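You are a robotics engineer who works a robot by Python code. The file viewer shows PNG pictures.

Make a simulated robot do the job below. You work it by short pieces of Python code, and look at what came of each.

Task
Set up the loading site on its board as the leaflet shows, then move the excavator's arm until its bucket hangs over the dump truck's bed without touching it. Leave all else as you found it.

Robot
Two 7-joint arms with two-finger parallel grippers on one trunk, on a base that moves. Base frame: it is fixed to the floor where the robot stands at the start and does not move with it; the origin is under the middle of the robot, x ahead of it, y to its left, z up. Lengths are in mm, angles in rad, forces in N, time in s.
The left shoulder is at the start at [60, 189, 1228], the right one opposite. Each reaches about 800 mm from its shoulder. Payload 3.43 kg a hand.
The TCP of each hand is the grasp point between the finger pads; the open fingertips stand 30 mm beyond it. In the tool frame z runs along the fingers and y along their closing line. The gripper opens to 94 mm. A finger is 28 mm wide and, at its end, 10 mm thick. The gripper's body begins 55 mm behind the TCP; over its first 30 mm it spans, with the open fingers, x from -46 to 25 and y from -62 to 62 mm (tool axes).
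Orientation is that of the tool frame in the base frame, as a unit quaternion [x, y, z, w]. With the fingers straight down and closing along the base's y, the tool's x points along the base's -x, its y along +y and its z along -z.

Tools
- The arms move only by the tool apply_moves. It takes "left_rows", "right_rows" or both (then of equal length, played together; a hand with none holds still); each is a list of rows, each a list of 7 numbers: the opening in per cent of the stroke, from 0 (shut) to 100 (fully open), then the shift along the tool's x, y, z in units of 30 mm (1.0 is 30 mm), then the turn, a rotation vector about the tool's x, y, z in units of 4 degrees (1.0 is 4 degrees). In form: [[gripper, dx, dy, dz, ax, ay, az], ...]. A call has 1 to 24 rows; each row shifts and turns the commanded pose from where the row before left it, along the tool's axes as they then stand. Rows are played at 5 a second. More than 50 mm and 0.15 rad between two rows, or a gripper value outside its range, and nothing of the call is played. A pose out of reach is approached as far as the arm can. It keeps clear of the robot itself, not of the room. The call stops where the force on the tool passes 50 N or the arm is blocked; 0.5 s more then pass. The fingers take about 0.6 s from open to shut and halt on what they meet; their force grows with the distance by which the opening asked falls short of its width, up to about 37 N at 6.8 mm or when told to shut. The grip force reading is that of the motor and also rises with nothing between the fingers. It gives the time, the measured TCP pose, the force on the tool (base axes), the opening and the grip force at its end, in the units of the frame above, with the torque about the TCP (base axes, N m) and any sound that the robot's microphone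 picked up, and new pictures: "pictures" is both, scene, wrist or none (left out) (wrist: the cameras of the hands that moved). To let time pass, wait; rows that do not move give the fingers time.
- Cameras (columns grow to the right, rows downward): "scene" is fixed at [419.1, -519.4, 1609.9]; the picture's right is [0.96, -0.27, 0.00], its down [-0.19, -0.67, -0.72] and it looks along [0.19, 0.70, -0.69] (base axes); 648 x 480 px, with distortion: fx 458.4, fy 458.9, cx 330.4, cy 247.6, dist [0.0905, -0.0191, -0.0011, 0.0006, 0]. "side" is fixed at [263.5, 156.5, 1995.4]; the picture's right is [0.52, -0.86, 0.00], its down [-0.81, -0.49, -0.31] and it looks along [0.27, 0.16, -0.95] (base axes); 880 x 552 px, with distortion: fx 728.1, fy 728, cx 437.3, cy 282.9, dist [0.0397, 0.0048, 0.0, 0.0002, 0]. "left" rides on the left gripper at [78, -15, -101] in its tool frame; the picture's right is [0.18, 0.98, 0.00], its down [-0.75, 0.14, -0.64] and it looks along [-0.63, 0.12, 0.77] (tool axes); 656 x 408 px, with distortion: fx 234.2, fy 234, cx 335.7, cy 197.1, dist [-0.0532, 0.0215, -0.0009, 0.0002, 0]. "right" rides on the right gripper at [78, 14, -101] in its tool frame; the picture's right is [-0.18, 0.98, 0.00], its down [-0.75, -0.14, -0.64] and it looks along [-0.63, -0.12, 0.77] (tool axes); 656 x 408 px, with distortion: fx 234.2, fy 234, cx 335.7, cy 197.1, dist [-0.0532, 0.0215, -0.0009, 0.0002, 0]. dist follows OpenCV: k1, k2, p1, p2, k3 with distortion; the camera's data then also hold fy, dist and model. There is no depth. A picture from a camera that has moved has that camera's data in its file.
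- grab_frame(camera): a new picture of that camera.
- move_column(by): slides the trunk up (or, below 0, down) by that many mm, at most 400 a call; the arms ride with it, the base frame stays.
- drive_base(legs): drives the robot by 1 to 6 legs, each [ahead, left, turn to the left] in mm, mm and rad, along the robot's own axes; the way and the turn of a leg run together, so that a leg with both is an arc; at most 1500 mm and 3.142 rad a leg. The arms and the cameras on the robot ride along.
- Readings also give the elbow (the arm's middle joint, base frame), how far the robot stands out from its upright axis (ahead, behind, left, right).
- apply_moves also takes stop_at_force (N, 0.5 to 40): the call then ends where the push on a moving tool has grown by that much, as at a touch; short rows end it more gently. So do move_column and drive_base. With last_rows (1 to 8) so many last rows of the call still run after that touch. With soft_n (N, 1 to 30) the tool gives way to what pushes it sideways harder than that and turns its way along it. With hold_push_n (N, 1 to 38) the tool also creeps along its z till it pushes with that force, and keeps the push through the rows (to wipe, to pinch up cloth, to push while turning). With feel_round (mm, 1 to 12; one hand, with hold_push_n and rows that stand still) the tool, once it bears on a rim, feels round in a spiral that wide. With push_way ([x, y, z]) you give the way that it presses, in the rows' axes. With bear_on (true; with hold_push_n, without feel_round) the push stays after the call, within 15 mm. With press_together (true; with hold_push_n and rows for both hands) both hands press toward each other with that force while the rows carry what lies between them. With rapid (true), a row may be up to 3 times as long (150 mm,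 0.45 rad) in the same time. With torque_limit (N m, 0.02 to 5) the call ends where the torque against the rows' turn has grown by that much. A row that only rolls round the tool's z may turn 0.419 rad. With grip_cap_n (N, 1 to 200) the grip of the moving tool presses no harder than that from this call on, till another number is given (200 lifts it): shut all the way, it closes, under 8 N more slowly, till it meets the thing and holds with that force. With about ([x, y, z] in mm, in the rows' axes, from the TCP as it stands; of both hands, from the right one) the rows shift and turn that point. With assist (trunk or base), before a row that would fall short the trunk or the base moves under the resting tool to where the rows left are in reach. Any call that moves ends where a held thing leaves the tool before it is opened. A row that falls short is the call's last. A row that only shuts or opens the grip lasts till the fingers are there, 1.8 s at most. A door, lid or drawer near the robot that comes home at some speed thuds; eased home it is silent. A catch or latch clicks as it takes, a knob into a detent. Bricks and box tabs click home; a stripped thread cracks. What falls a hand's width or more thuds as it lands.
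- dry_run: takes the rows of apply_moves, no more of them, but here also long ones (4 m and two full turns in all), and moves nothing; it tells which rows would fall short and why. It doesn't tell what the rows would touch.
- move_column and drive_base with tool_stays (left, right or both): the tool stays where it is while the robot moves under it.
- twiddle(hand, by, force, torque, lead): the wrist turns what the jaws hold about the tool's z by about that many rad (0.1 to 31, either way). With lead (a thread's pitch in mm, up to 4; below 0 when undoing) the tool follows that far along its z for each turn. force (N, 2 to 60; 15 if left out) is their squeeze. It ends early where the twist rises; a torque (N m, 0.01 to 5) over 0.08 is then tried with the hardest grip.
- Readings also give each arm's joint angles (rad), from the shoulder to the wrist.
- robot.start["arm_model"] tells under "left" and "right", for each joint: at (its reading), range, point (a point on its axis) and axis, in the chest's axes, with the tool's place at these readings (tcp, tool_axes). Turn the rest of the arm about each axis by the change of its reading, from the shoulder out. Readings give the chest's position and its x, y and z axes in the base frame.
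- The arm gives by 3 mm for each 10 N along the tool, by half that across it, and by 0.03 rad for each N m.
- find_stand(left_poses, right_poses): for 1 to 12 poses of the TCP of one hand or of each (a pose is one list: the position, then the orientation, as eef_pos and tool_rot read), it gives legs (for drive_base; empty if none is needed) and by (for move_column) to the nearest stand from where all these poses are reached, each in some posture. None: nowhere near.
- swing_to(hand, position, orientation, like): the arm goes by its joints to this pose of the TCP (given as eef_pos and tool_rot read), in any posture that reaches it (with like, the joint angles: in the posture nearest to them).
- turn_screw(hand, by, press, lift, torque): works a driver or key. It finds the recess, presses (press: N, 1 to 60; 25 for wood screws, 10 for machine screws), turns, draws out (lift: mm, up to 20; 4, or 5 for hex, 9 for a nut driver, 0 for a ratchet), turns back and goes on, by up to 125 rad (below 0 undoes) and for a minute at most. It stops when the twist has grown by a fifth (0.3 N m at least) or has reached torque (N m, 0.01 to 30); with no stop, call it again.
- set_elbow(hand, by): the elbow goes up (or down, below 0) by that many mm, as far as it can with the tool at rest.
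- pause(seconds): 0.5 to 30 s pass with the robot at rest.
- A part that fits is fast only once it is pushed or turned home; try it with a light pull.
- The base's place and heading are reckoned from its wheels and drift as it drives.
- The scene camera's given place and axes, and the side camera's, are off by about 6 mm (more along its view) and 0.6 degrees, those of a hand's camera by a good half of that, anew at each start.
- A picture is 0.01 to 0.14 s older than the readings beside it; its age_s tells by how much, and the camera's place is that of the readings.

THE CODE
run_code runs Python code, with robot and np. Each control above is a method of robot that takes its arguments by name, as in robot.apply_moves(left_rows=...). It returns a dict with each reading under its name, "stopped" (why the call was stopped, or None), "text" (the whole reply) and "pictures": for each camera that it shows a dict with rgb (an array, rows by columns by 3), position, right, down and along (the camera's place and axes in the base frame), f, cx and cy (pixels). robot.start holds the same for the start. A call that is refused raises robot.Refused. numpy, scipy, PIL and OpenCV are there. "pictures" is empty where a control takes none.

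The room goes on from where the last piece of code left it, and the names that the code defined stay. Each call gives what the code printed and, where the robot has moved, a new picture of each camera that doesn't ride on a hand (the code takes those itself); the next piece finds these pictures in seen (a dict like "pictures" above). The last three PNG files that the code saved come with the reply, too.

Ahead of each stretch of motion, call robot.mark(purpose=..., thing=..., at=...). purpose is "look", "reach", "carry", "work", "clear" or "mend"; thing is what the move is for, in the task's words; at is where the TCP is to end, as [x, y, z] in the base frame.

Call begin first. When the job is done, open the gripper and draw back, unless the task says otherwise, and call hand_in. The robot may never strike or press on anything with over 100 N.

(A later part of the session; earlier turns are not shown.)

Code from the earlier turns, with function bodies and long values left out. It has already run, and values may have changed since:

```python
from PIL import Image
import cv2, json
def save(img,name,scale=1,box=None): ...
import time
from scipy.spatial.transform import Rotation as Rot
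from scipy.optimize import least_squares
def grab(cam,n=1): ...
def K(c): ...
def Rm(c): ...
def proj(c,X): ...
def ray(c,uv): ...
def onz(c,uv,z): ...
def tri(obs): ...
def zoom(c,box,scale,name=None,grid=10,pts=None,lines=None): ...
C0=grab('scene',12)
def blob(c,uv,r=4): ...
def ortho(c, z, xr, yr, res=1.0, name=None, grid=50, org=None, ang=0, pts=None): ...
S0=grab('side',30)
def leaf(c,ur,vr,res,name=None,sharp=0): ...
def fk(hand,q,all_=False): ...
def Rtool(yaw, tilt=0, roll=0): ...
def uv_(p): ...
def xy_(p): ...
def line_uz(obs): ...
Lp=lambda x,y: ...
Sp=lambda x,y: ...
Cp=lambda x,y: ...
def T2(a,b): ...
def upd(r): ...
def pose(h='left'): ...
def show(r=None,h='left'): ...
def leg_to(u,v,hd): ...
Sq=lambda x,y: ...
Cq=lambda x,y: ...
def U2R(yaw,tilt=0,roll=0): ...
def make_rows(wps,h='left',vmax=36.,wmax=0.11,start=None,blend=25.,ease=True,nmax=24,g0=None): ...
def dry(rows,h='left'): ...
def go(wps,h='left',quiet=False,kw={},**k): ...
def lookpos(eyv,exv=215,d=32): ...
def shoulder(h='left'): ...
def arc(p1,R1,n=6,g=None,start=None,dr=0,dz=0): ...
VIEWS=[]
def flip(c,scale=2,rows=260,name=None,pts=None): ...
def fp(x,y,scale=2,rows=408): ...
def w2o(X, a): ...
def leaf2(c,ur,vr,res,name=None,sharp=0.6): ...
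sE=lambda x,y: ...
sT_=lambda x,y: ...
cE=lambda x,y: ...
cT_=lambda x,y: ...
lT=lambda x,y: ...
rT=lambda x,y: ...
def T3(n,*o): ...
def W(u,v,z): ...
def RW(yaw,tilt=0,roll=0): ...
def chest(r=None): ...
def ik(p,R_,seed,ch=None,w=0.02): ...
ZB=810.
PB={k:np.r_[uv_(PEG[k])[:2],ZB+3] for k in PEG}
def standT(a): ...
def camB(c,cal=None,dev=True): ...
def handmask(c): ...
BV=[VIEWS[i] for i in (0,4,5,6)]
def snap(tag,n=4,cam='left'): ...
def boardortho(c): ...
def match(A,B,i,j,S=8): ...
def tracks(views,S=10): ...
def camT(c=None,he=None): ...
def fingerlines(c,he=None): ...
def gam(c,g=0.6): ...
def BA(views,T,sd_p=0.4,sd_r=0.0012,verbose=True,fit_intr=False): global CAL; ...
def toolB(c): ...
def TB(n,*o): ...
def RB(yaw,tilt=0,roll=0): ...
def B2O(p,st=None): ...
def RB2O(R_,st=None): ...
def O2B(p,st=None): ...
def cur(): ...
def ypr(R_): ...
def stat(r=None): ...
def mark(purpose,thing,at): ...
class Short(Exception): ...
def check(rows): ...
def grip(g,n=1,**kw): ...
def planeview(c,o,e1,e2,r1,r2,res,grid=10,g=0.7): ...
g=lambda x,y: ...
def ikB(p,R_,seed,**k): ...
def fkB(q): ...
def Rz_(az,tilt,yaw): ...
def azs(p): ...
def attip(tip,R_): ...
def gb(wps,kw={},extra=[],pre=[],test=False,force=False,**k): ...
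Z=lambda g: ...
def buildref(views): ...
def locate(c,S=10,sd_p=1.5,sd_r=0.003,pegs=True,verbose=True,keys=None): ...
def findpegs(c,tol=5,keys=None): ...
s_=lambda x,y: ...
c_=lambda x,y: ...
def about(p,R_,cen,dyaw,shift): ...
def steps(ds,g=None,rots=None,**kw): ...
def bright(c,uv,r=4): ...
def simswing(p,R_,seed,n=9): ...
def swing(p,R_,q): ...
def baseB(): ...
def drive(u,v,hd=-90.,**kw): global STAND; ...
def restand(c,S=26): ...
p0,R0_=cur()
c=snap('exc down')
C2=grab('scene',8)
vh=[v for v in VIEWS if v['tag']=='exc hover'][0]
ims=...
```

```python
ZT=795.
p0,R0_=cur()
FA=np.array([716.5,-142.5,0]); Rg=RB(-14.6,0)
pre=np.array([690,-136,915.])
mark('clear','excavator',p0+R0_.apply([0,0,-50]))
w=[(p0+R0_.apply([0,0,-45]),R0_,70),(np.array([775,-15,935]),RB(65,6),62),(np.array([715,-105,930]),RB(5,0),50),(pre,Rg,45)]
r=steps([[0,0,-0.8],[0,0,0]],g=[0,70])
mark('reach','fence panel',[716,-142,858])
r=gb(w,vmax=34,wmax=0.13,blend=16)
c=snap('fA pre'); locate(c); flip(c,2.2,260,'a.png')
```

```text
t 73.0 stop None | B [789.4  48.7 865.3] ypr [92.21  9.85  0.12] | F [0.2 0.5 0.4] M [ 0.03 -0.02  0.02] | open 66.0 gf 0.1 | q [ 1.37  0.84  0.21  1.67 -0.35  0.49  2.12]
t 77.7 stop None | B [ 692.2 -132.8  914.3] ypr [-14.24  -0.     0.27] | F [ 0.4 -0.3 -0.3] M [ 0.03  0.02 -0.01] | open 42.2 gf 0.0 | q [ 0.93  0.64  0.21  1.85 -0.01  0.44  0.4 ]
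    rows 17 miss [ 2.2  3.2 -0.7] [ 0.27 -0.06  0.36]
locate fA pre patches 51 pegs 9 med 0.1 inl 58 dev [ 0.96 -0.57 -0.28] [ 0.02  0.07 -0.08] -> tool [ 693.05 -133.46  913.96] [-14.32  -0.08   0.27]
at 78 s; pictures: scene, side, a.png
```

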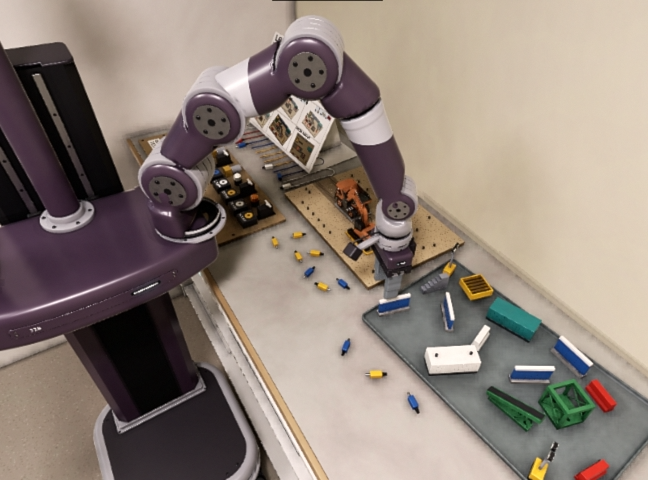

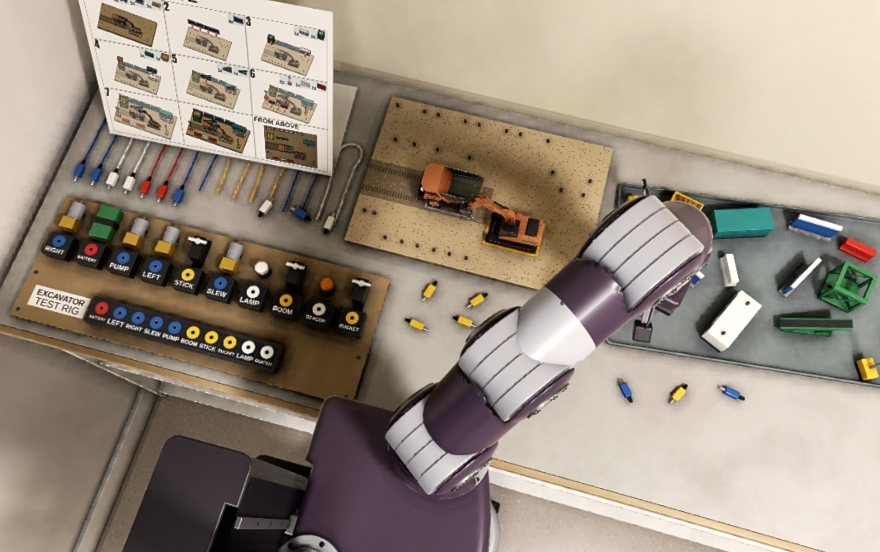

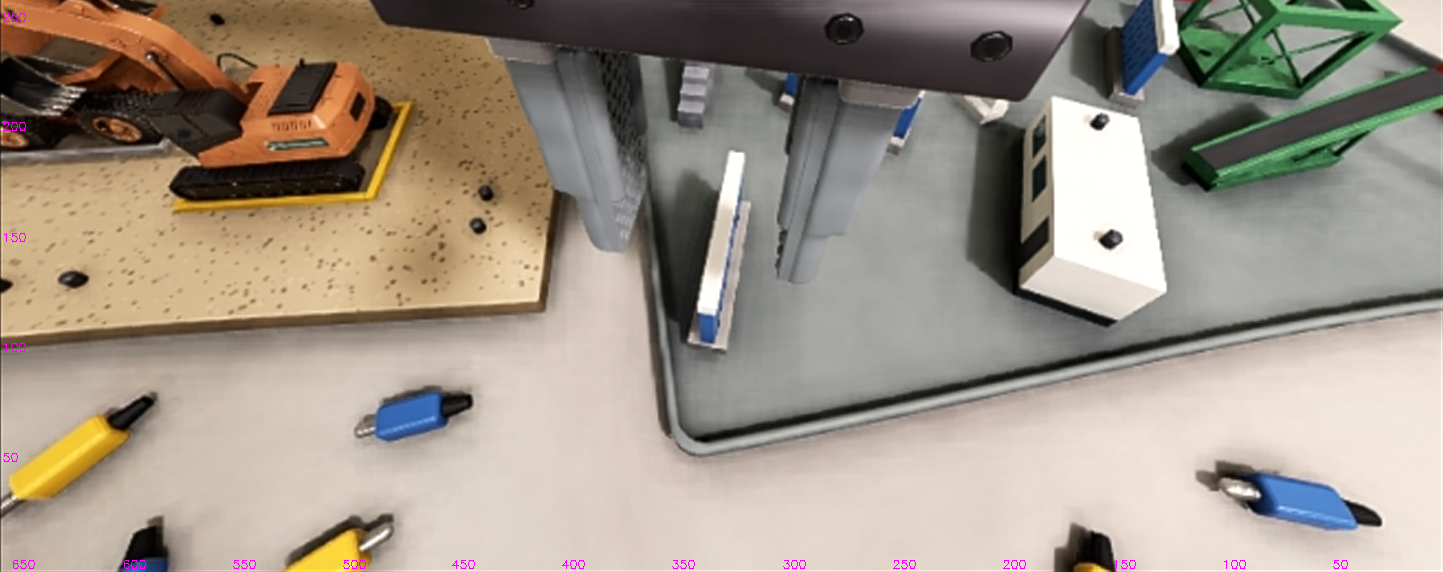

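```python
def V(tag): return [v for v in VIEWS if v['tag']==tag][-1]
t=time.time()
ALL=[S0,C0]+BV+[V(n) for n in ('truck hover','truck down4','exc pre','exc hover','exc down','fA pre')]
T,O=tracks(ALL,5); print(len(T)); o=BA(ALL,T,sd_p=0.7,sd_r=0.0015,verbose=2,fit_intr=True); REF=buildref(ALL); del O
print({k:p[:2].round(1).tolist() for k,p in PB.items()}, time.time()-t)
fa=np.radians(-14.6); ff=np.array([np.cos(fa),np.sin(fa),0]); fl=np.array([-ff[1],ff[0],0])
ims=[planeview(camB(V('exc held')),FA-3*fl,ff,[0,0,1],(-45,45),(790,850),0.13,g=0.7,grid=5),planeview(camB(V('exc pre')),FA-3*fl,ff,[0,0,1],(-45,45),(790,850),0.13,g=0.7,grid=5),
     planeview(camB(c),FA-36*ff,-fl,[0,0,1],(-45,45),(790,850),0.13,g=0.7,grid=5),planeview(camB(c),FA+[0,0,840],ff,fl,(-45,45),(-30,30),0.13,g=1.5,grid=5)]
Image.fromarray(np.vstack([np.hstack(ims[:2]),np.hstack(ims[2:])])).save('b.png')
```

```text
298
he [ 0.71  2.02 -2.7 ] [-0.125  0.137  0.134] sd [0.21 0.43 0.54] [0.073 0.059 0.052] zp 2.77 intr [ 3.000e-04 -3.824e-01 -2.277e-01] cam in tool [  78.31  -13.94 -104.36]
stand 1 [11.2 21.3  5.4] [-0.02  0.05  0.94]
stand 2 [ 9.4 17.3  5.4] [-0.02 -0.04  0.8 ]
  S0 None 322 med 0.06 dev [-7.37 -4.65 -2.06] [ 0.23 -0.13 -0.19]
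  C0 None 24 med 0.1 dev [-4.53 -0.32 -3.94] [ 0.19  0.3  -0.37]
  0 over board 162 med 0.04 dev [-0.07  0.13 -0.82] [-0.07 -0.   -0.05]
  4 to truck 1 63 med 0.04 dev [ 0.19 -0.34  0.18] [ 0.04 -0.01  0.01]
  5 to truck 2 94 med 0.04 dev [-0.01 -0.1   0.13] [-0.03 -0.01  0.02]
  6 truck pre 61 med 0.04 dev [0.2  0.63 0.66] [-0.02  0.04 -0.02]
  15 truck hover 70 med 0.05 dev [0.22 0.57 0.29] [ 0.09 -0.07  0.08]
  19 truck down4 62 med 0.05 dev [-0.53 -0.89 -0.45] [ 0.06 -0.03 -0.02]
  21 exc pre 18 med 0.08 dev [-0.31  0.09  0.06] [-0.01  0.01  0.03]
  24 exc hover 109 med 0.03 dev [ 0.58 -0.22  0.11] [ 0.05 -0.02  0.01]
  25 exc down 105 med 0.03 dev [ 0.15  0.74 -0.36] [ 0.02 -0.    0.01]
  26 fA pre 61 med 0.04 dev [-0.43 -0.6   0.19] [-0.04  0.03 -0.05]
{'f1a': [985.8, 342.7], 'f1b': [985.8, 290.8], 'f2a': [986.2, 265.0], 'f2b': [986.0, 212.7], 'f3a': [985.9, 186.7], 'f3b': [986.1, 134.7], 'f4a': [986.1, 108.6], 'f4b': [986.2, 56.7], 'tw_a': [915.9, 326.7], 'tw_b': [915.9, 290.7], 'cv_a': [916.1, 246.8], 'cv_b': [916.0, 186.8], 'of_a': [925.4, 34.0], 'of_b': [926.3, -33.1], 'st_a': [896.1, 12.7], 'st_b': [896.3, -27.1], 'l1a': [766.0, 339.5], 'l1b': [765.8, 321.6], 'b1a': [726.3, 290.2], 'b1b': [726.2, 259.8], 'b2a': [726.3, 231.9], 'b2b': [726.2, 201.6], 'b3a': [726.2, 173.7], 'b3b': [726.0, 143.5], 'l2a': [759.3, -29.3], 'l2b': [741.9, -29.0]} 12.049742937088013
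at 78 s; pictures: b.png
```

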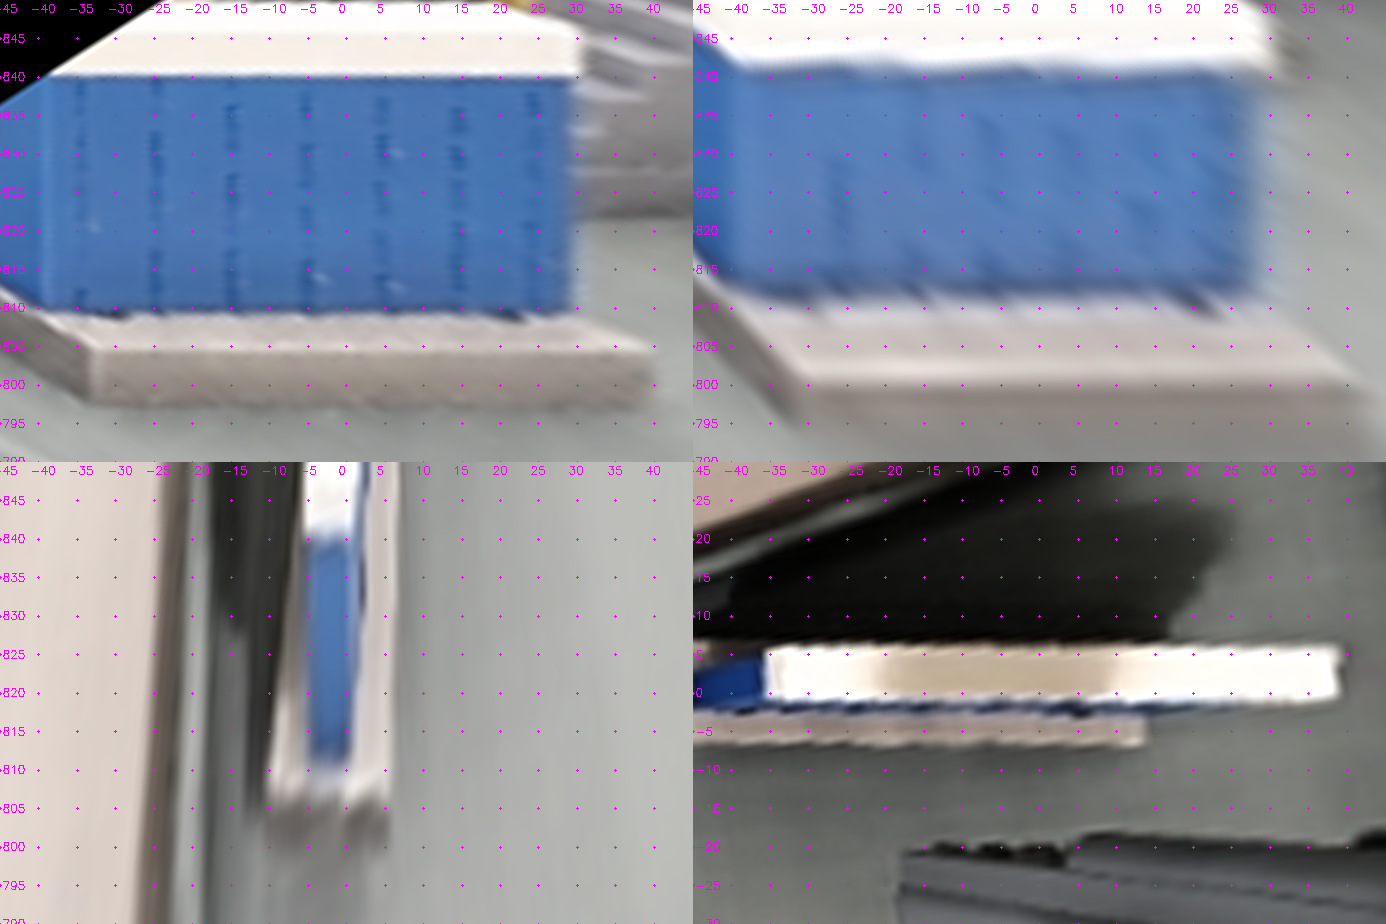

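```python
from scipy.ndimage import map_coordinates
SLOT={'f1':(986.0,316.75),'f2':(986.05,238.8),'f3':(986.0,160.7),'f4':(986.05,82.65),'tw':(915.95,308.7),'cv':(916.05,216.8),'of':(926.15,0.65),'st':(896.15,-7.3),'l1':(765.95,330.65),'b1':(726.15,274.85),'b2':(726.15,216.8),'b3':(726.1,158.7),'l2':(750.2,-29.3)}
PB['of_a'][:2]=(926.15,34.6); PB['l2b'][:2]=(741.2,-29.3)
def boxedges(b):
    x0,x1,y0,y1,z0,z1=b; E=[]
    for y in (y0,y1):
        for z in (z0,z1): E.append(((x0,y,z),(x1,y,z)))
    for x in (x0,x1):
        for z in (z0,z1): E.append(((x,y0,z),(x,y1,z)))
    for x in (x0,x1):
        for y in (y0,y1): E.append(((x,y,z0),(x,y,z1)))
    return np.array(E,float)
def hidden(P,o,boxes,eps=0.25):
    h=np.zeros(len(P),bool); d=o-P
    for b in boxes:
        lo=np.array(b[0::2])+eps; hi=np.array(b[1::2])-eps
        with np.errstate(divide='ignore',invalid='ignore'):
            t1=(lo-P)/d; t2=(hi-P)/d
        tn=np.minimum(t1,t2).max(1); tf=np.maximum(t1,t2).min(1); h|=(tf>np.maximum(tn,0))&(tn<1)
    return h
def poseR(x): return Rot.from_euler('ZYX',[x[3],x[4],x[5]],degrees=True)
def fingerboxes(c):
    h=c['open']/2
    return [(-15,15,h,h+11,0,30.5),(-15,15,-h-11,-h,0,30.5),(-16,16,h,h+18,-60,12),(-16,16,-h-18,-h,-60,12)]
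def bodymask():
    m=np.ones((408,656),np.uint8); cv2.fillPoly(m,[np.array([(150,205),(200,211),(490,246),(513,300),(572,408),(66,408),(155,280),(135,255)])],0); return m
BM=bodymask()
def vis_samples(c,cb,boxes,x,extra=None,use=None):
    E=np.concatenate([boxedges(b) for b in boxes]+([np.array(extra,float)] if extra is not None else [])); R_=poseR(x); ei=[];fr=[]
    for k,e in enumerate(E):
        if use is not None and not use(e): continue
        L=np.linalg.norm(np.diff(proj(cb,R_.apply(e)+x[:3]),axis=0)); n=int(min(L/2.0,30))
        if L>3 and L<900:
            for f in (np.arange(max(n,1))+0.5)/max(n,1)*(1-2.4/L)+1.2/L: ei.append(k); fr.append(f)
    ei=np.array(ei,int); fr=np.array(fr)
    if not len(ei): return ei,fr,E
    P=E[ei,0]+fr[:,None]*(E[ei,1]-E[ei,0]); ok=~hidden(P,R_.inv().apply(cb['position']-x[:3]),boxes); Pw=R_.apply(P)+x[:3]; uv=proj(cb,Pw); H_,W_=c['rgb'].shape[:2]
    ok&=(uv[:,0]>5)&(uv[:,0]<W_-6)&(uv[:,1]>5)&(uv[:,1]<H_-6)&(((Pw-cb['position'])@cb['along'])/np.linalg.norm(Pw-cb['position'],axis=1)>0.48)
    if 'fixed' not in c:
        ok&=BM[np.clip(uv[:,1],0,407).astype(int),np.clip(uv[:,0],0,655).astype(int)]>0
        pt,Rt=toolB(c) if 'toolframe' not in cb else (np.zeros(3),Rot.identity())
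        ok&=~hidden(Rt.inv().apply(Pw-pt),camT()['position'],fingerboxes(c),-0.6)
    return ei[ok],fr[ok],E
def fit(views,model,x0,d0=None,free=(0,1,3),dfree=(),rs=(4,2.5,1.5,1.2),prior=None,cams=None,extra=None,use=None,name=None,scale=None,verbose=True):
    x=np.array(x0,float); d=np.array(d0 if d0 is not None else [],float); free=list(free); dfree=list(dfree)
    cams=cams or [camB(v) for v in views]; xs=x.copy(); ds=d.copy()
    def geo(d): 
        bx=model(d); return bx,np.concatenate([boxedges(b) for b in bx]+([np.array(extra(d),float)] if extra else []))
    for r_ in rs:
        OB=[]
        for v,cb in zip(views,cams):
            bx,E=geo(d); ei,fr,_=vis_samples(v,cb,bx,x,extra(d) if extra else None,use)
            if not len(ei): OB.append(None); continue
            R_=poseR(x); P=E[ei,0]+fr[:,None]*(E[ei,1]-E[ei,0]); D=E[ei,1]-E[ei,0]; D/=np.linalg.norm(D,axis=1,keepdims=True)
            uv=proj(cb,R_.apply(P)+x[:3]); t=proj(cb,R_.apply(P+0.2*D)+x[:3])-uv; t/=np.linalg.norm(t,axis=1,keepdims=True); n=np.c_[-t[:,1],t[:,0]]
            rr=r_*(0.6 if 'fixed' in v else 1) if r_>1.6 else r_
            s=np.arange(-rr-1,rr+1.01,0.25); img=v.setdefault('sq',np.sqrt(v['f32']+8)*16); prof=0
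            for a in (-0.8,0,0.8):
                Q=uv[:,None]+s[None,:,None]*n[:,None]+a*t[:,None]; Qf=Q.astype(np.float32); prof=prof+cv2.remap(img,Qf[...,0],Qf[...,1],cv2.INTER_CUBIC)/3
            gm=np.linalg.norm(prof[:,4:]-prof[:,:-4],axis=2); ss=s[2:-2]
            pk=(gm[:,1:-1]>=gm[:,:-2])&(gm[:,1:-1]>gm[:,2:]); sc=np.where(pk,np.minimum(gm[:,1:-1],60)**0.7*np.exp(-(ss[1:-1]/rr)**2*0.8),0); k=sc.argmax(1)+1; i=np.arange(len(k))
            a,b,c2=gm[i,k-1],gm[i,k],gm[i,k+1]; off=ss[k]+0.25*np.clip(0.5*(a-c2)/(a-2*b+c2-1e-9),-1,1); good=(sc.max(1)>0)&(b>7)
            OB.append((ei[good],fr[good],(uv+off[:,None]*n)[good],n[good],np.clip(b[good]/35,0.2,1)))
        def f(p):
            xx=x.copy(); dd=d.copy(); xx[free]=p[:len(free)]; dd[dfree]=p[len(free):]; _,E=geo(dd); R_=poseR(xx); out=[]
            for o,cb in zip(OB,cams):
                if o is None or not len(o[0]): continue
                ei,fr,q,n,w=o; P=E[ei,0]+fr[:,None]*(E[ei,1]-E[ei,0]); out.append(((proj(cb,R_.apply(P)+xx[:3])-q)*n).sum(1)*w)
            pr=(xx-xs)[free]/np.array(prior if prior is not None else [8,8,4,8,5,5.])[free]
            return np.concatenate(out+[pr*0.5,(dd-ds)[dfree]*0.15])
        s=least_squares(f,np.r_[x[free],d[dfree]],loss='cauchy',f_scale=0.35 if r_<2 else 0.8); x[free]=s.x[:len(free)]; d[dfree]=s.x[len(free):]
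    if verbose:
        sd=np.sqrt(np.diag(np.linalg.pinv(s.jac.T@s.jac)))*0.35
        print('fit',x.round(2),'dims',d.round(2),'n',[0 if o is None else len(o[0]) for o in OB],'med',np.median(np.abs(s.fun)).round(2),'sd',sd.round(2))
    if name: overlay(views,cams,geo(d)[0],x,name,extra(d) if extra else None,scale)
    return x,d
def overlay(views,cams,bx,x,name,extra=None,scale=None,size=460):
    ims=[]
    for v,cb in zip(views,cams):
        E=np.concatenate([boxedges(b) for b in bx]); R_=poseR(x); uv=proj(cb,R_.apply(E.reshape(-1,3))+x[:3]); lo,hi=uv.min(0),uv.max(0); cen=(lo+hi)/2; h=min(max(hi-lo)/2+6,150)
        sc=size/(2*h); im=zoom(gam(v,0.75),(cen[0]-h,cen[1]-h,cen[0]+h+0.2,cen[1]+h+0.2),sc,grid=0)[:size,:size].copy()
        ei,fr,E=vis_samples(v,cb,bx,x,extra)
        if len(ei):
            for p in proj(cb,R_.apply(E[ei,0]+fr[:,None]*(E[ei,1]-E[ei,0]))+x[:3]): cv2.circle(im,tuple(int(round(a)) for a in (p-cen+h)*sc),1,(255,0,255),-1)
        ims.append(im if 'fixed' in v else im[::-1,::-1])
    while len(ims)>3 and len(ims)%3: ims.append(np.zeros_like(ims[0]))
    Image.fromarray(np.vstack([np.hstack(ims[i:i+3]) for i in range(0,len(ims),3)])).save(name)
# fence: foot L,W,H ; panel L,W ; rail L,W,bottom,top
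def m_fence(d): return [(-d[0]/2,d[0]/2,-d[1]/2,d[1]/2,0,d[2]),(-d[3]/2,d[3]/2,-d[4]/2,d[4]/2,d[2],d[7]),(-d[5]/2,d[5]/2,-d[6]/2,d[6]/2,d[7],d[8])]
DF=np.array([72,15,7,70,6,72,7,37,41.])
vs=[V('fA pre'),V('exc pre'),VIEWS[4],S0,C0]
xA,DF=fit(vs,m_fence,[714.5,-140,801,-14.6,0,0],DF,free=(0,1,2,3),dfree=range(9),name='a.png')
```

```text
fit [ 717.2  -140.27  798.38  -14.85    0.      0.  ] dims [71.83 15.82  7.15 69.53  5.27 70.37  7.2  39.74 45.91] n [262, 152, 201, 158, 98] med 0.19 sd [0.08 0.04 0.15 0.07 0.23 0.1  0.18 0.21 0.17 0.25 0.08 0.18 0.17]
at 78 s; pictures: a.png
```

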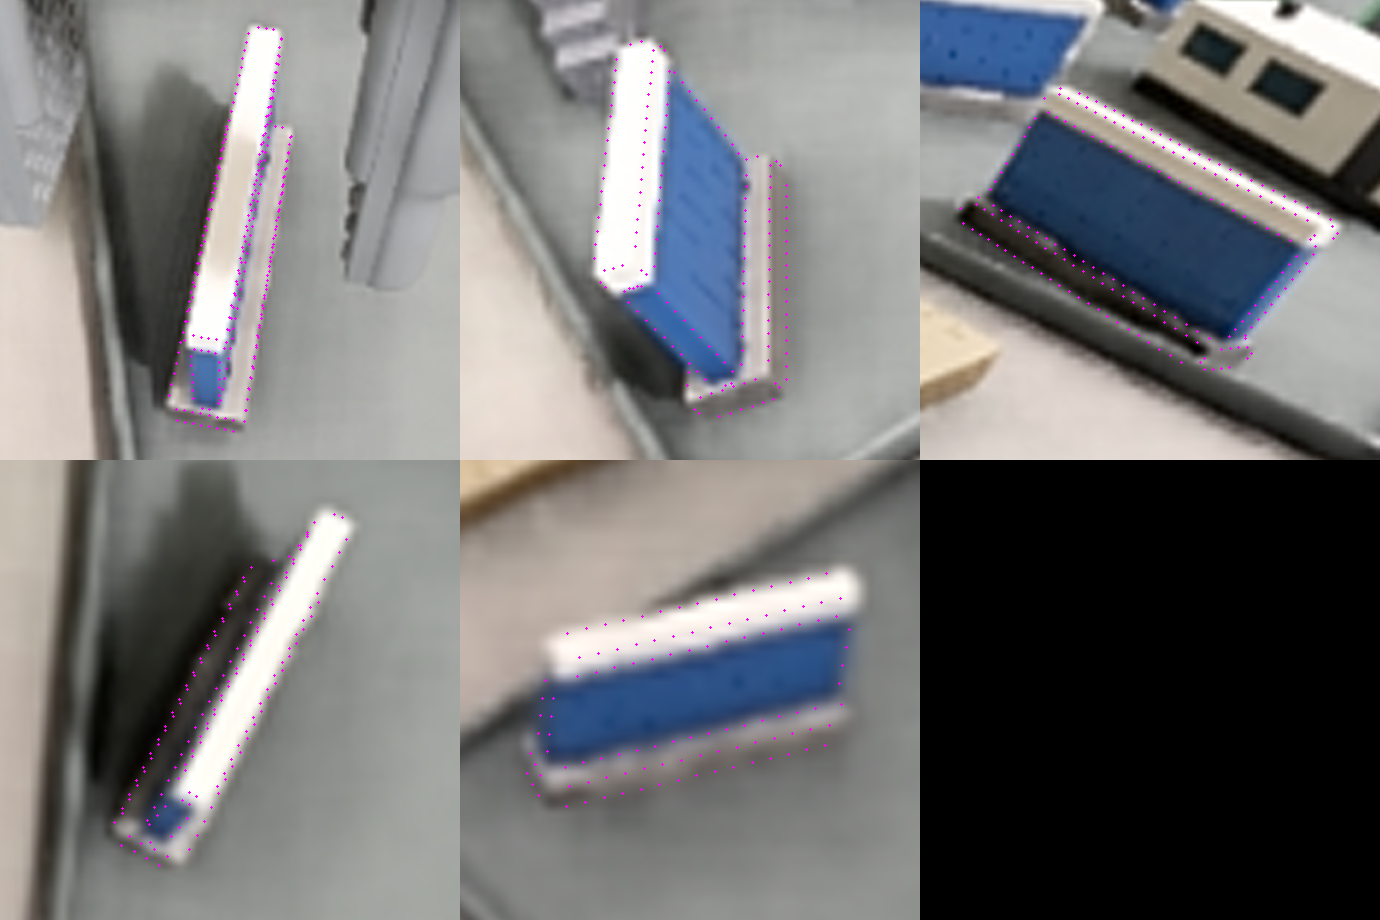

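```python
ZTR=798.3
LEV=62.   # TCP to the foot's underside along the tool
p0,R0_=cur()
def placepose(slot,t,dz=0,yaw=-90,lev=LEV):
    R_=Rz_(0,t,yaw); return np.r_[SLOT[slot],ZB+dz]-R_.apply([0,0,lev]),R_
for slot in ('f4','f3'):
  for t in (5,7,8,9,10,12):
    a,Ra=placepose(slot,t,25); b,Rb=placepose(slot,t,-3)
    rows,path=make_rows([(np.array([850,10,930]),Rz_(0,t,-60)),(a,Ra),(b,Rb)],start=(p0,R0_),vmax=30,blend=8)
    q,e=ikB(b,Rb,[1.55,1.5,-0.2,0.7,0,0.9,-1.5])
    print(slot,t,len(rows),check(rows)[:130],q.round(2),round(e,2))
v=V('exc hover'); Image.fromarray(planeview(camB(v),[0,0,ZT],[0,-1,0],[1,0,0],(-300,0),(990,1090),0.3,g=1,grid=10)).save('a.png'); print(camB(v)['position'])
```

```text
f4 5 14 left hand would fall short: row 13 (row 13: joint 6 at its end (1 is at the shoulder); short by 12.0 mm and 0.035 rad; no clear po [ 1.54  1.47 -0.21  0.83 -0.    0.96 -1.55] 3.36
f4 7 14 every row is in reach [ 1.54  1.41 -0.15  0.87 -0.    0.9  -1.54] 0.0
f4 8 14 every row is in reach [ 1.54  1.38 -0.14  0.91 -0.    0.85 -1.54] 0.0
f4 9 14 every row is in reach [ 1.54  1.35 -0.12  0.95 -0.01  0.8  -1.54] 0.0
f4 10 14 every row is in reach [ 1.54  1.33 -0.11  0.99 -0.01  0.76 -1.54] 0.0
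f4 12 14 every row is in reach [ 1.54  1.28 -0.08  1.06 -0.01  0.67 -1.54] 0.0
f3 5 16 left hand would fall short: row 15 (row 15: joint 6 at its end (1 is at the shoulder); short by 23.0 mm and 0.052 rad; no clear po [ 1.68  1.47 -0.21  0.82  0.01  0.96 -1.69] 5.65
f3 7 16 every row is in reach [ 1.68  1.43 -0.16  0.83  0.02  0.92 -1.69] 0.0
f3 8 16 every row is in reach [ 1.68  1.4  -0.15  0.88  0.02  0.87 -1.7 ] 0.0
f3 9 16 every row is in reach [ 1.68  1.37 -0.13  0.92  0.02  0.82 -1.7 ] 0.0
f3 10 16 every row is in reach [ 1.68  1.35 -0.12  0.96  0.03  0.78 -1.71] 0.0
f3 12 16 every row is in reach [ 1.68  1.3  -0.09  1.03  0.04  0.69 -1.72] 0.0
[811.01700128 -43.38069497 968.8901007 ]
at 78 s; pictures: scene, side, a.png
```

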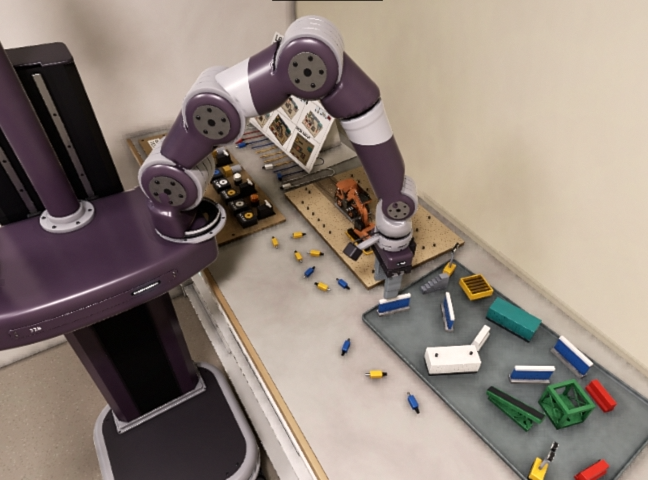

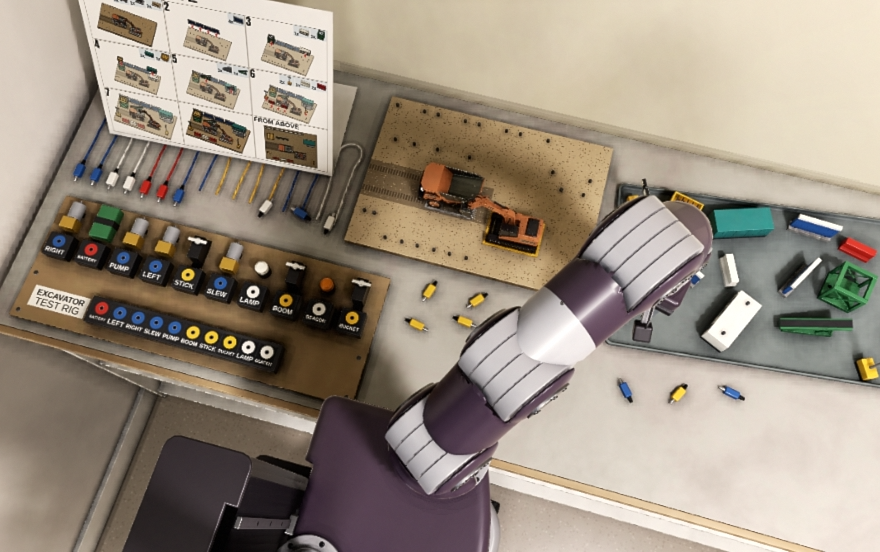

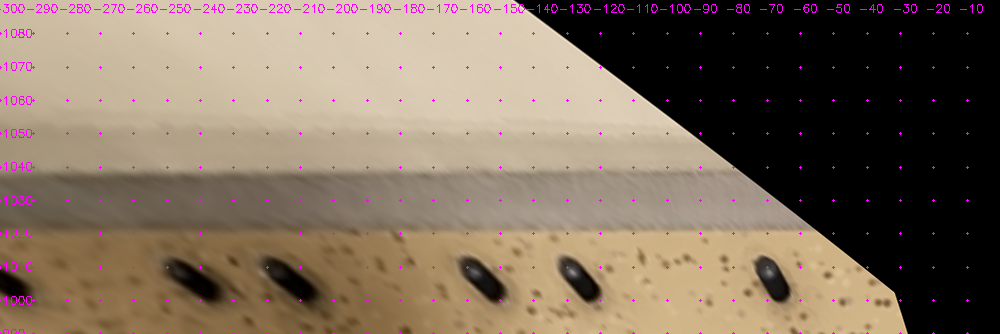

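```python
Rg=RB(xA[3]); pg=np.r_[xA[:2],ZTR+LEV]
mark('reach','fence panel',pg)
r=gb([(pg+[-3,1,28],Rg,36),(pg,Rg,30)],vmax=18,blend=9)
r=grip(0,grip_cap_n=20)
c=snap('fA held'); locate(c); flip(c,2.2,260,'a.png')
def inhand(c,model,d,x0,free=(0,1,2,3,4,5),prior=(3,1,3,2,2,2),name=None,**k):
    """pose of the held part in the upright tool frame (x = -tool x, y = tool y, z = -tool z)"""
    ct=camT(c); ct['f'],ct['fy'],ct['cx'],ct['cy']=[camB(c)[a] for a in ('f','fy','cx','cy')]
    return ct
p0,R0_=toolB(c)
xh,_=fit([c],m_fence,xA,DF,free=(0,1,2,3,4,5),prior=[3,3,3,2,2,2],name='b.png')
print('in tool',R0_.inv().apply(xh[:3]-p0).round(2),np.degrees((R0_.inv()*poseR(xh)*Rot.from_quat([0,1,0,0])).as_rotvec()).round(2))
```

```text
t 79.1 stop None | B [ 715.8 -141.4  861.5] ypr [-1.52e+01  8.00e-02 -1.00e-02] | F [ 0.7 -0.1  0.7] M [-0.01  0.01 -0.01] | open 28.7 gf 0.0 | q [0.94 0.81 0.23 1.7  0.   0.39 0.36]
    rows 5 miss [-1.4 -1.1  1.2] [-0.03 -0.07 -0.35]
t 81.0 stop None | B [ 716.9 -142.9  861. ] ypr [-1.526e+01  1.000e-02  1.600e-01] | F [ 0.4 -0.4 -0.2] M [ 0.02  0.02 -0.04] | open 5.3 gf 19.2 | q [ 0.94  0.82  0.23  1.7  -0.    0.4   0.37]
locate fA held patches 42 pegs 7 med 0.05 inl 49 dev [-0.46 -0.26 -0.43] [-0.02 -0.08  0.04] -> tool [ 716.56 -143.11  860.64] [-15.22   0.1    0.16]
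fit [ 709.62 -142.11  829.09  -15.08   -3.69    1.85] dims [71.83 15.82  7.15 69.53  5.27 70.37  7.2  39.74 45.91] n [130] med 0.24 sd [0.34 0.12 1.36 0.24 0.2  0.19]
in tool [ 7.02 -0.95 31.53] [-1.7  -3.58 -0.2 ]
at 81 s; pictures: scene, side, a.png, b.png
```

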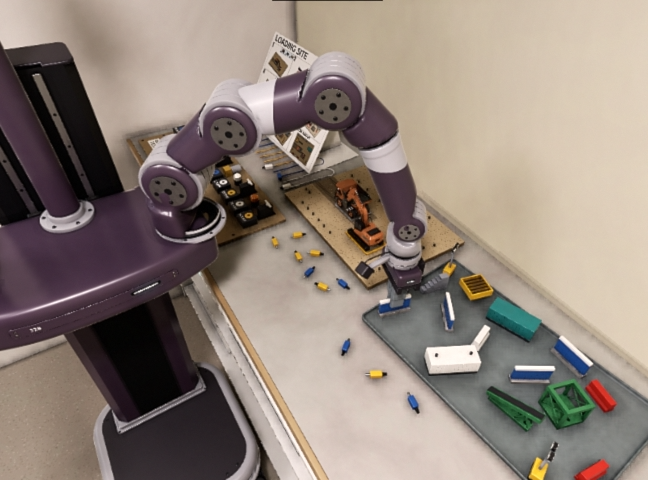

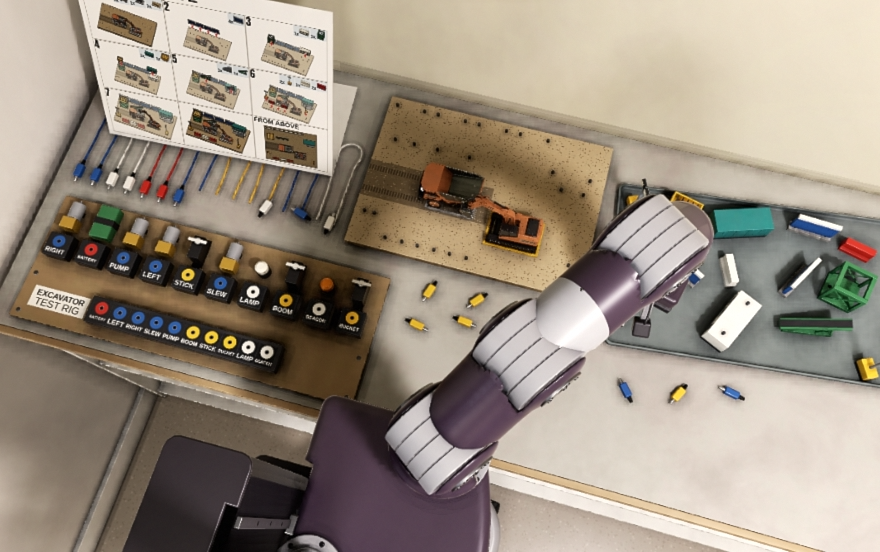

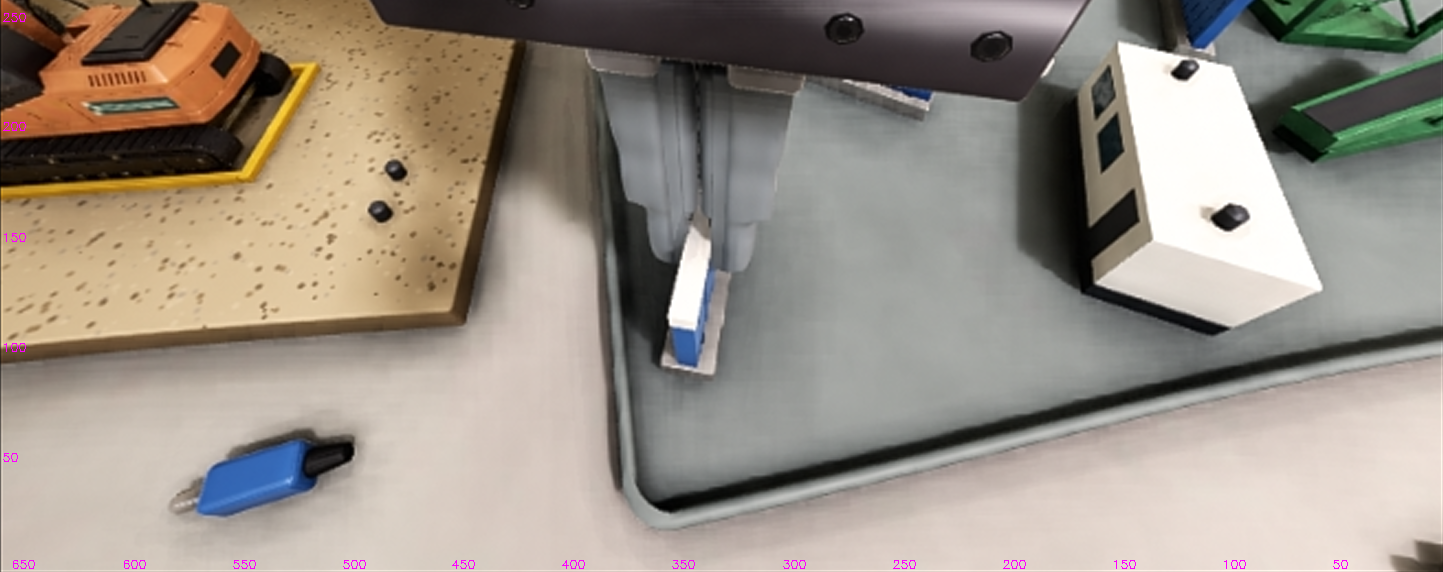

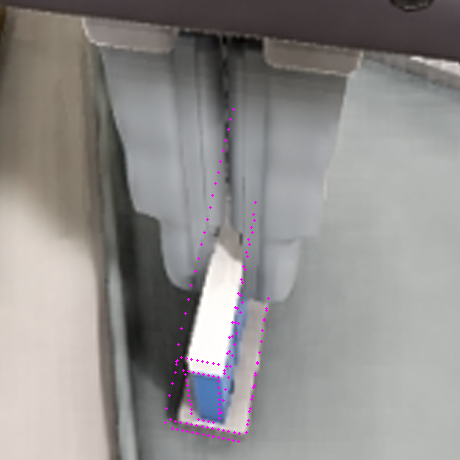

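```python
def part_in_tool(c,x):
    p0,R0_=toolB(c); return R0_.inv().apply(x[:3]-p0),R0_.inv()*poseR(x)
def part_from_tool(p,R_,H):
    return np.r_[p+R_.apply(H[0]),(R_*H[1]).as_euler('ZYX',degrees=True)]
def tool_for(x,H):
    R_=poseR(x)*H[1].inv(); return np.asarray(x[:3],float)-R_.apply(H[0]),R_
def prH(H): print('in tool',H[0].round(2),np.degrees((H[1]*Rot.from_quat([0,1,0,0])).as_rotvec()).round(2))
def centred(c,x):
    p0,R0_=toolB(c); y=R0_.apply([0,1,0]); x=np.array(x,float); x[:2]-=y[:2]*((x[:3]-p0)@y); dy=(ypr(R0_)[0]-x[3]+45)%90-45; x[3]+=dy; return x
xh,_=fit([c],m_fence,centred(c,xA),DF,free=(0,1,3),prior=[1,1,1,0.5,1,1],rs=(2,1.5,1.2),name='b.png')
H=part_in_tool(c,xh); prH(H)
def fence_target(slot,t,dz): return np.r_[SLOT[slot],ZB+dz,-90,0,t]
pt,Rt=tool_for(fence_target('f4',7,0),H); print(pt,ypr(Rt),Rt.apply([0,0,1]))
```

```text
fit [ 716.93 -143.08  798.38  -15.24    0.      0.  ] dims [71.83 15.82  7.15 69.53  5.27 70.37  7.2  39.74 45.91] n [127] med 0.22 sd [0.05 0.1  0.22]
in tool [-2.400e-01 -5.000e-02  6.226e+01] [0.16 0.1  0.02]
[978.3330449   82.99503921 871.77912734] [-90.     0.1    7.16] [ 0.12470273 -0.00170366 -0.99219269]
at 81 s; pictures: b.png
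```

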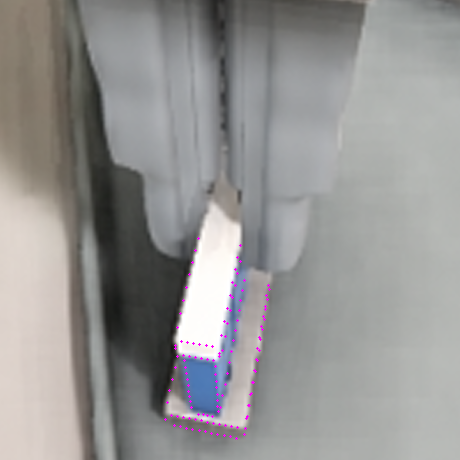

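```python
p0,R0_=cur()
ph,Rh=tool_for(fence_target('f4',7,14),H)
mark('carry','fence panel',pt)
w=[(p0+[0,0,42],R0_),(np.array([850,-35,912]),Rz_(0,3,-55)),(ph+[-12,-8,20],Rh),(ph,Rh)]
r=gb(w,vmax=34,wmax=0.13,blend=16)
c=snap('f4 hover'); locate(c); flip(c,2.2,260,'a.png')
xh,_=fit([c],m_fence,part_from_tool(*toolB(c),H),DF,free=(0,1,2,3,5),prior=[.5,.5,.3,.5,.3,.7],rs=(2,1.5,1.2),name='b.png'); prH(part_in_tool(c,xh))
```

```text
t 84.6 stop None | B [979.9  84.2 884.2] ypr [-89.94   0.39   6.98] | F [ 1.1 -0.3  0.2] M [ 0.04 -0.02  0.02] | open 5.3 gf 19.8 | q [ 1.55  1.34 -0.07  0.83  0.    0.92 -1.55]
    rows 13 miss [ 1.6  1.2 -1.6] [-0.29  0.19  0.05]
locate f4 hover patches 80 pegs 5 med 0.05 inl 79 dev [-1.36  1.16  0.16] [-0.01 -0.1   0.08] -> tool [978.88  85.34 884.37] [-89.86   0.4    7.08]
fit [ 9.8667e+02  8.4550e+01  8.2262e+02 -8.9780e+01 -3.0000e-01  7.2400e+00] dims [71.83 15.82  7.15 69.53  5.27 70.37  7.2  39.74 45.91] n [130] med 0.16 sd [0.13 0.09 0.21 0.23 0.13]
in tool [-0.38  0.12 62.24] [-0.17  0.11 -0.07]
at 85 s; pictures: scene, side, a.png, b.png
```

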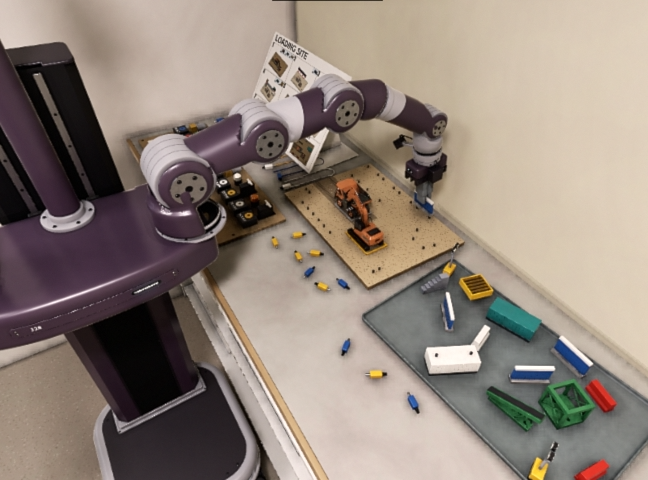

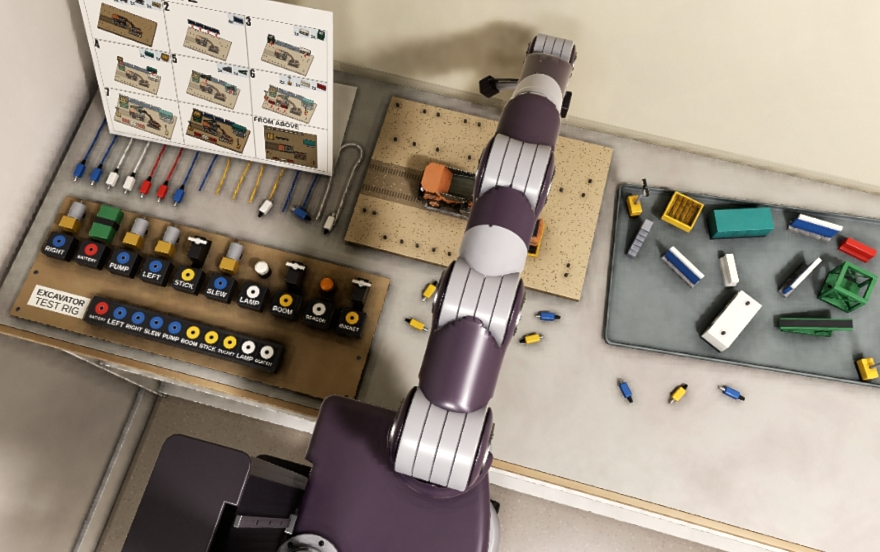

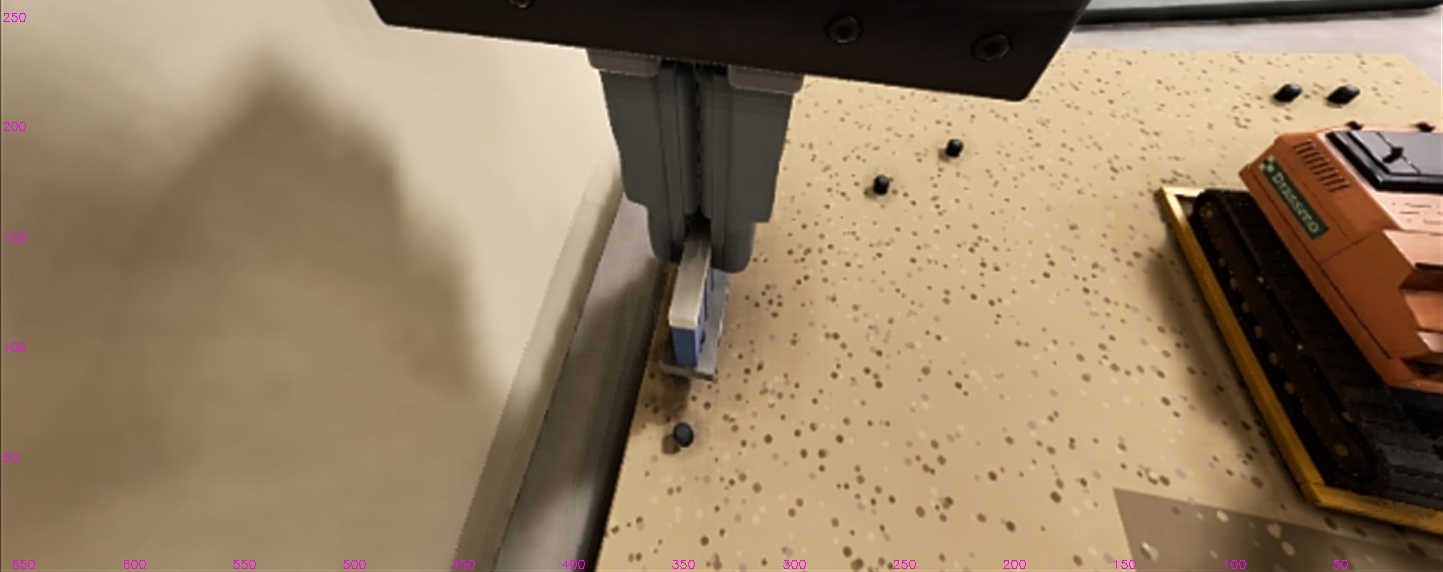

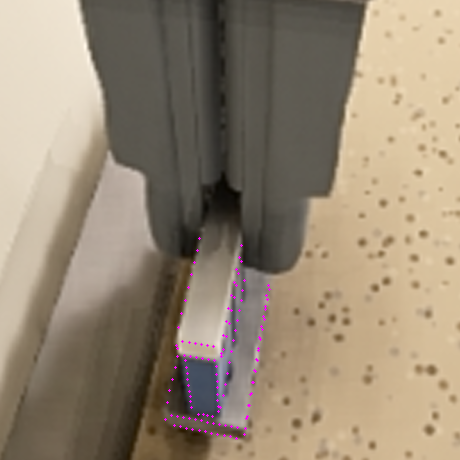

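```python
def partnow(tag):
    c=snap(tag); p,R_=locate(c) or toolB(c); x=part_from_tool(p,R_,H); print('   part',x.round(2)); return c,x
x=xh; d=np.r_[986.2-x[0],SLOT['f4'][1]-x[1],0]
r=steps([d+[0,0,-2],[0,0,-2.5],[0,0,-2],[0,0,-2],[0,0,-2],[0,0,-2],[0,0,-1.5],[0,0,-1.5]],rots=[[0,0,-0.2]]+[[0,0,0]]*7,stop_at_force=5)
c,x=partnow('f4 down'); overlay([c],[camB(c)],m_fence(DF),x,'b.png')
```

```text
t 86.8 stop stopped in row 8 (left hand): the force on the tool changed by as much as was asked; the commanded pose now lies on the row's line, as far along as the tool got | B [978.9  82.3 872.6] ypr [-8.986e+01 -4.000e-02  7.290e+00] | F [1.7 1.1 0.1] M [ 0.04 -0.03 -0.03] | open 5.3 gf 19.4 | q [ 1.54  1.36 -0.06  0.82 -0.    0.9  -1.54]
    ["stopped in row 8 (left hand): the force on the tool changed by as much as was asked; the commanded pose now lies on the row's line, as far along as the tool got"]
locate f4 down patches 75 pegs 4 med 0.06 inl 76 dev [-0.78  0.11 -0.41] [-0.05  0.   -0.01] -> tool [978.16  82.32 872.26] [-89.87   0.     7.28]
   part [ 9.860e+02  8.210e+01  8.105e+02 -8.987e+01  9.000e-02  7.120e+00]
at 87 s; pictures: scene, side, b.png
```

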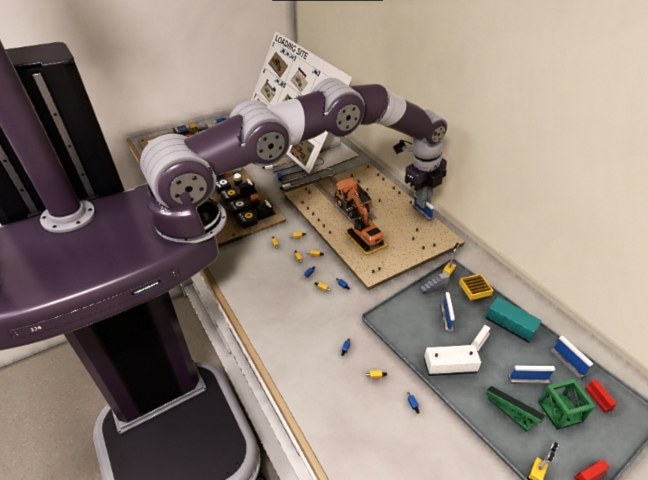

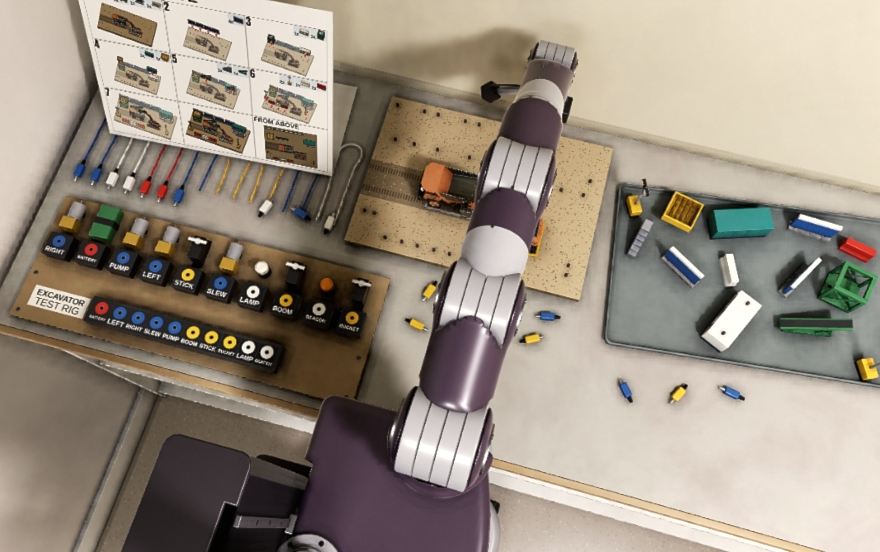

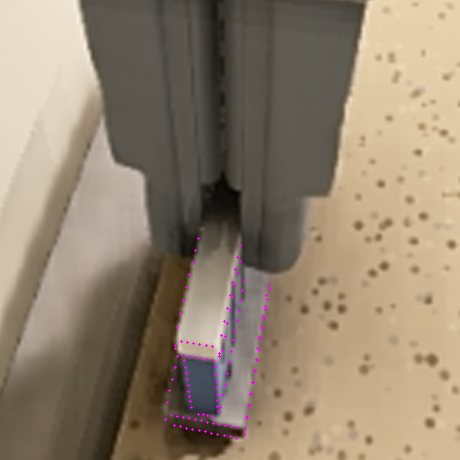

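```python
mark('clear','fence panel',cur()[0])
r=steps([[0,0,-0.5],[0,0,0],[0,0,0]],g=[12,20,28])
c=snap('f4 rel'); locate(c)
x4,_=fit([c],m_fence,np.r_[SLOT['f4'],ZB,-90,0,0],DF,free=(0,1,2,3,5),prior=[1,.7,2,1,.3,5],rs=(3,2,1.5,1.2),name='b.png')
C2=grab('scene',8); C2['fixed']='scene'; zoom(gam(C2),(395,180,455,235),12,'a.png',grid=10,lines=[proj(camB(C2),poseR(x4).apply(e)+x4[:3]) for e in boxedges(m_fence(DF)[0])]);
```

```text
t 87.7 stop None | B [977.5  80.4 872.4] ypr [-89.89   0.41   7.27] | F [ 0.2 -0.1 -0. ] M [-0.   -0.04  0.01] | open 26.1 gf 0.1 | q [ 1.54  1.35 -0.06  0.83  0.    0.89 -1.55]
locate f4 rel patches 70 pegs 3 med 0.05 inl 70 dev [ 0.17  1.78 -0.25] [ 0.06 -0.06 -0.01] -> tool [977.75  82.24 872.12] [-89.9    0.35   7.32]
fit [ 9.8663e+02  8.2170e+01  8.0994e+02 -8.9940e+01  0.0000e+00  3.8000e-01] dims [71.83 15.82  7.15 69.53  5.27 70.37  7.2  39.74 45.91] n [262] med 0.27 sd [0.08 0.12 0.31 0.1  0.13]
at 88 s; pictures: scene, side, b.png, a.png
```

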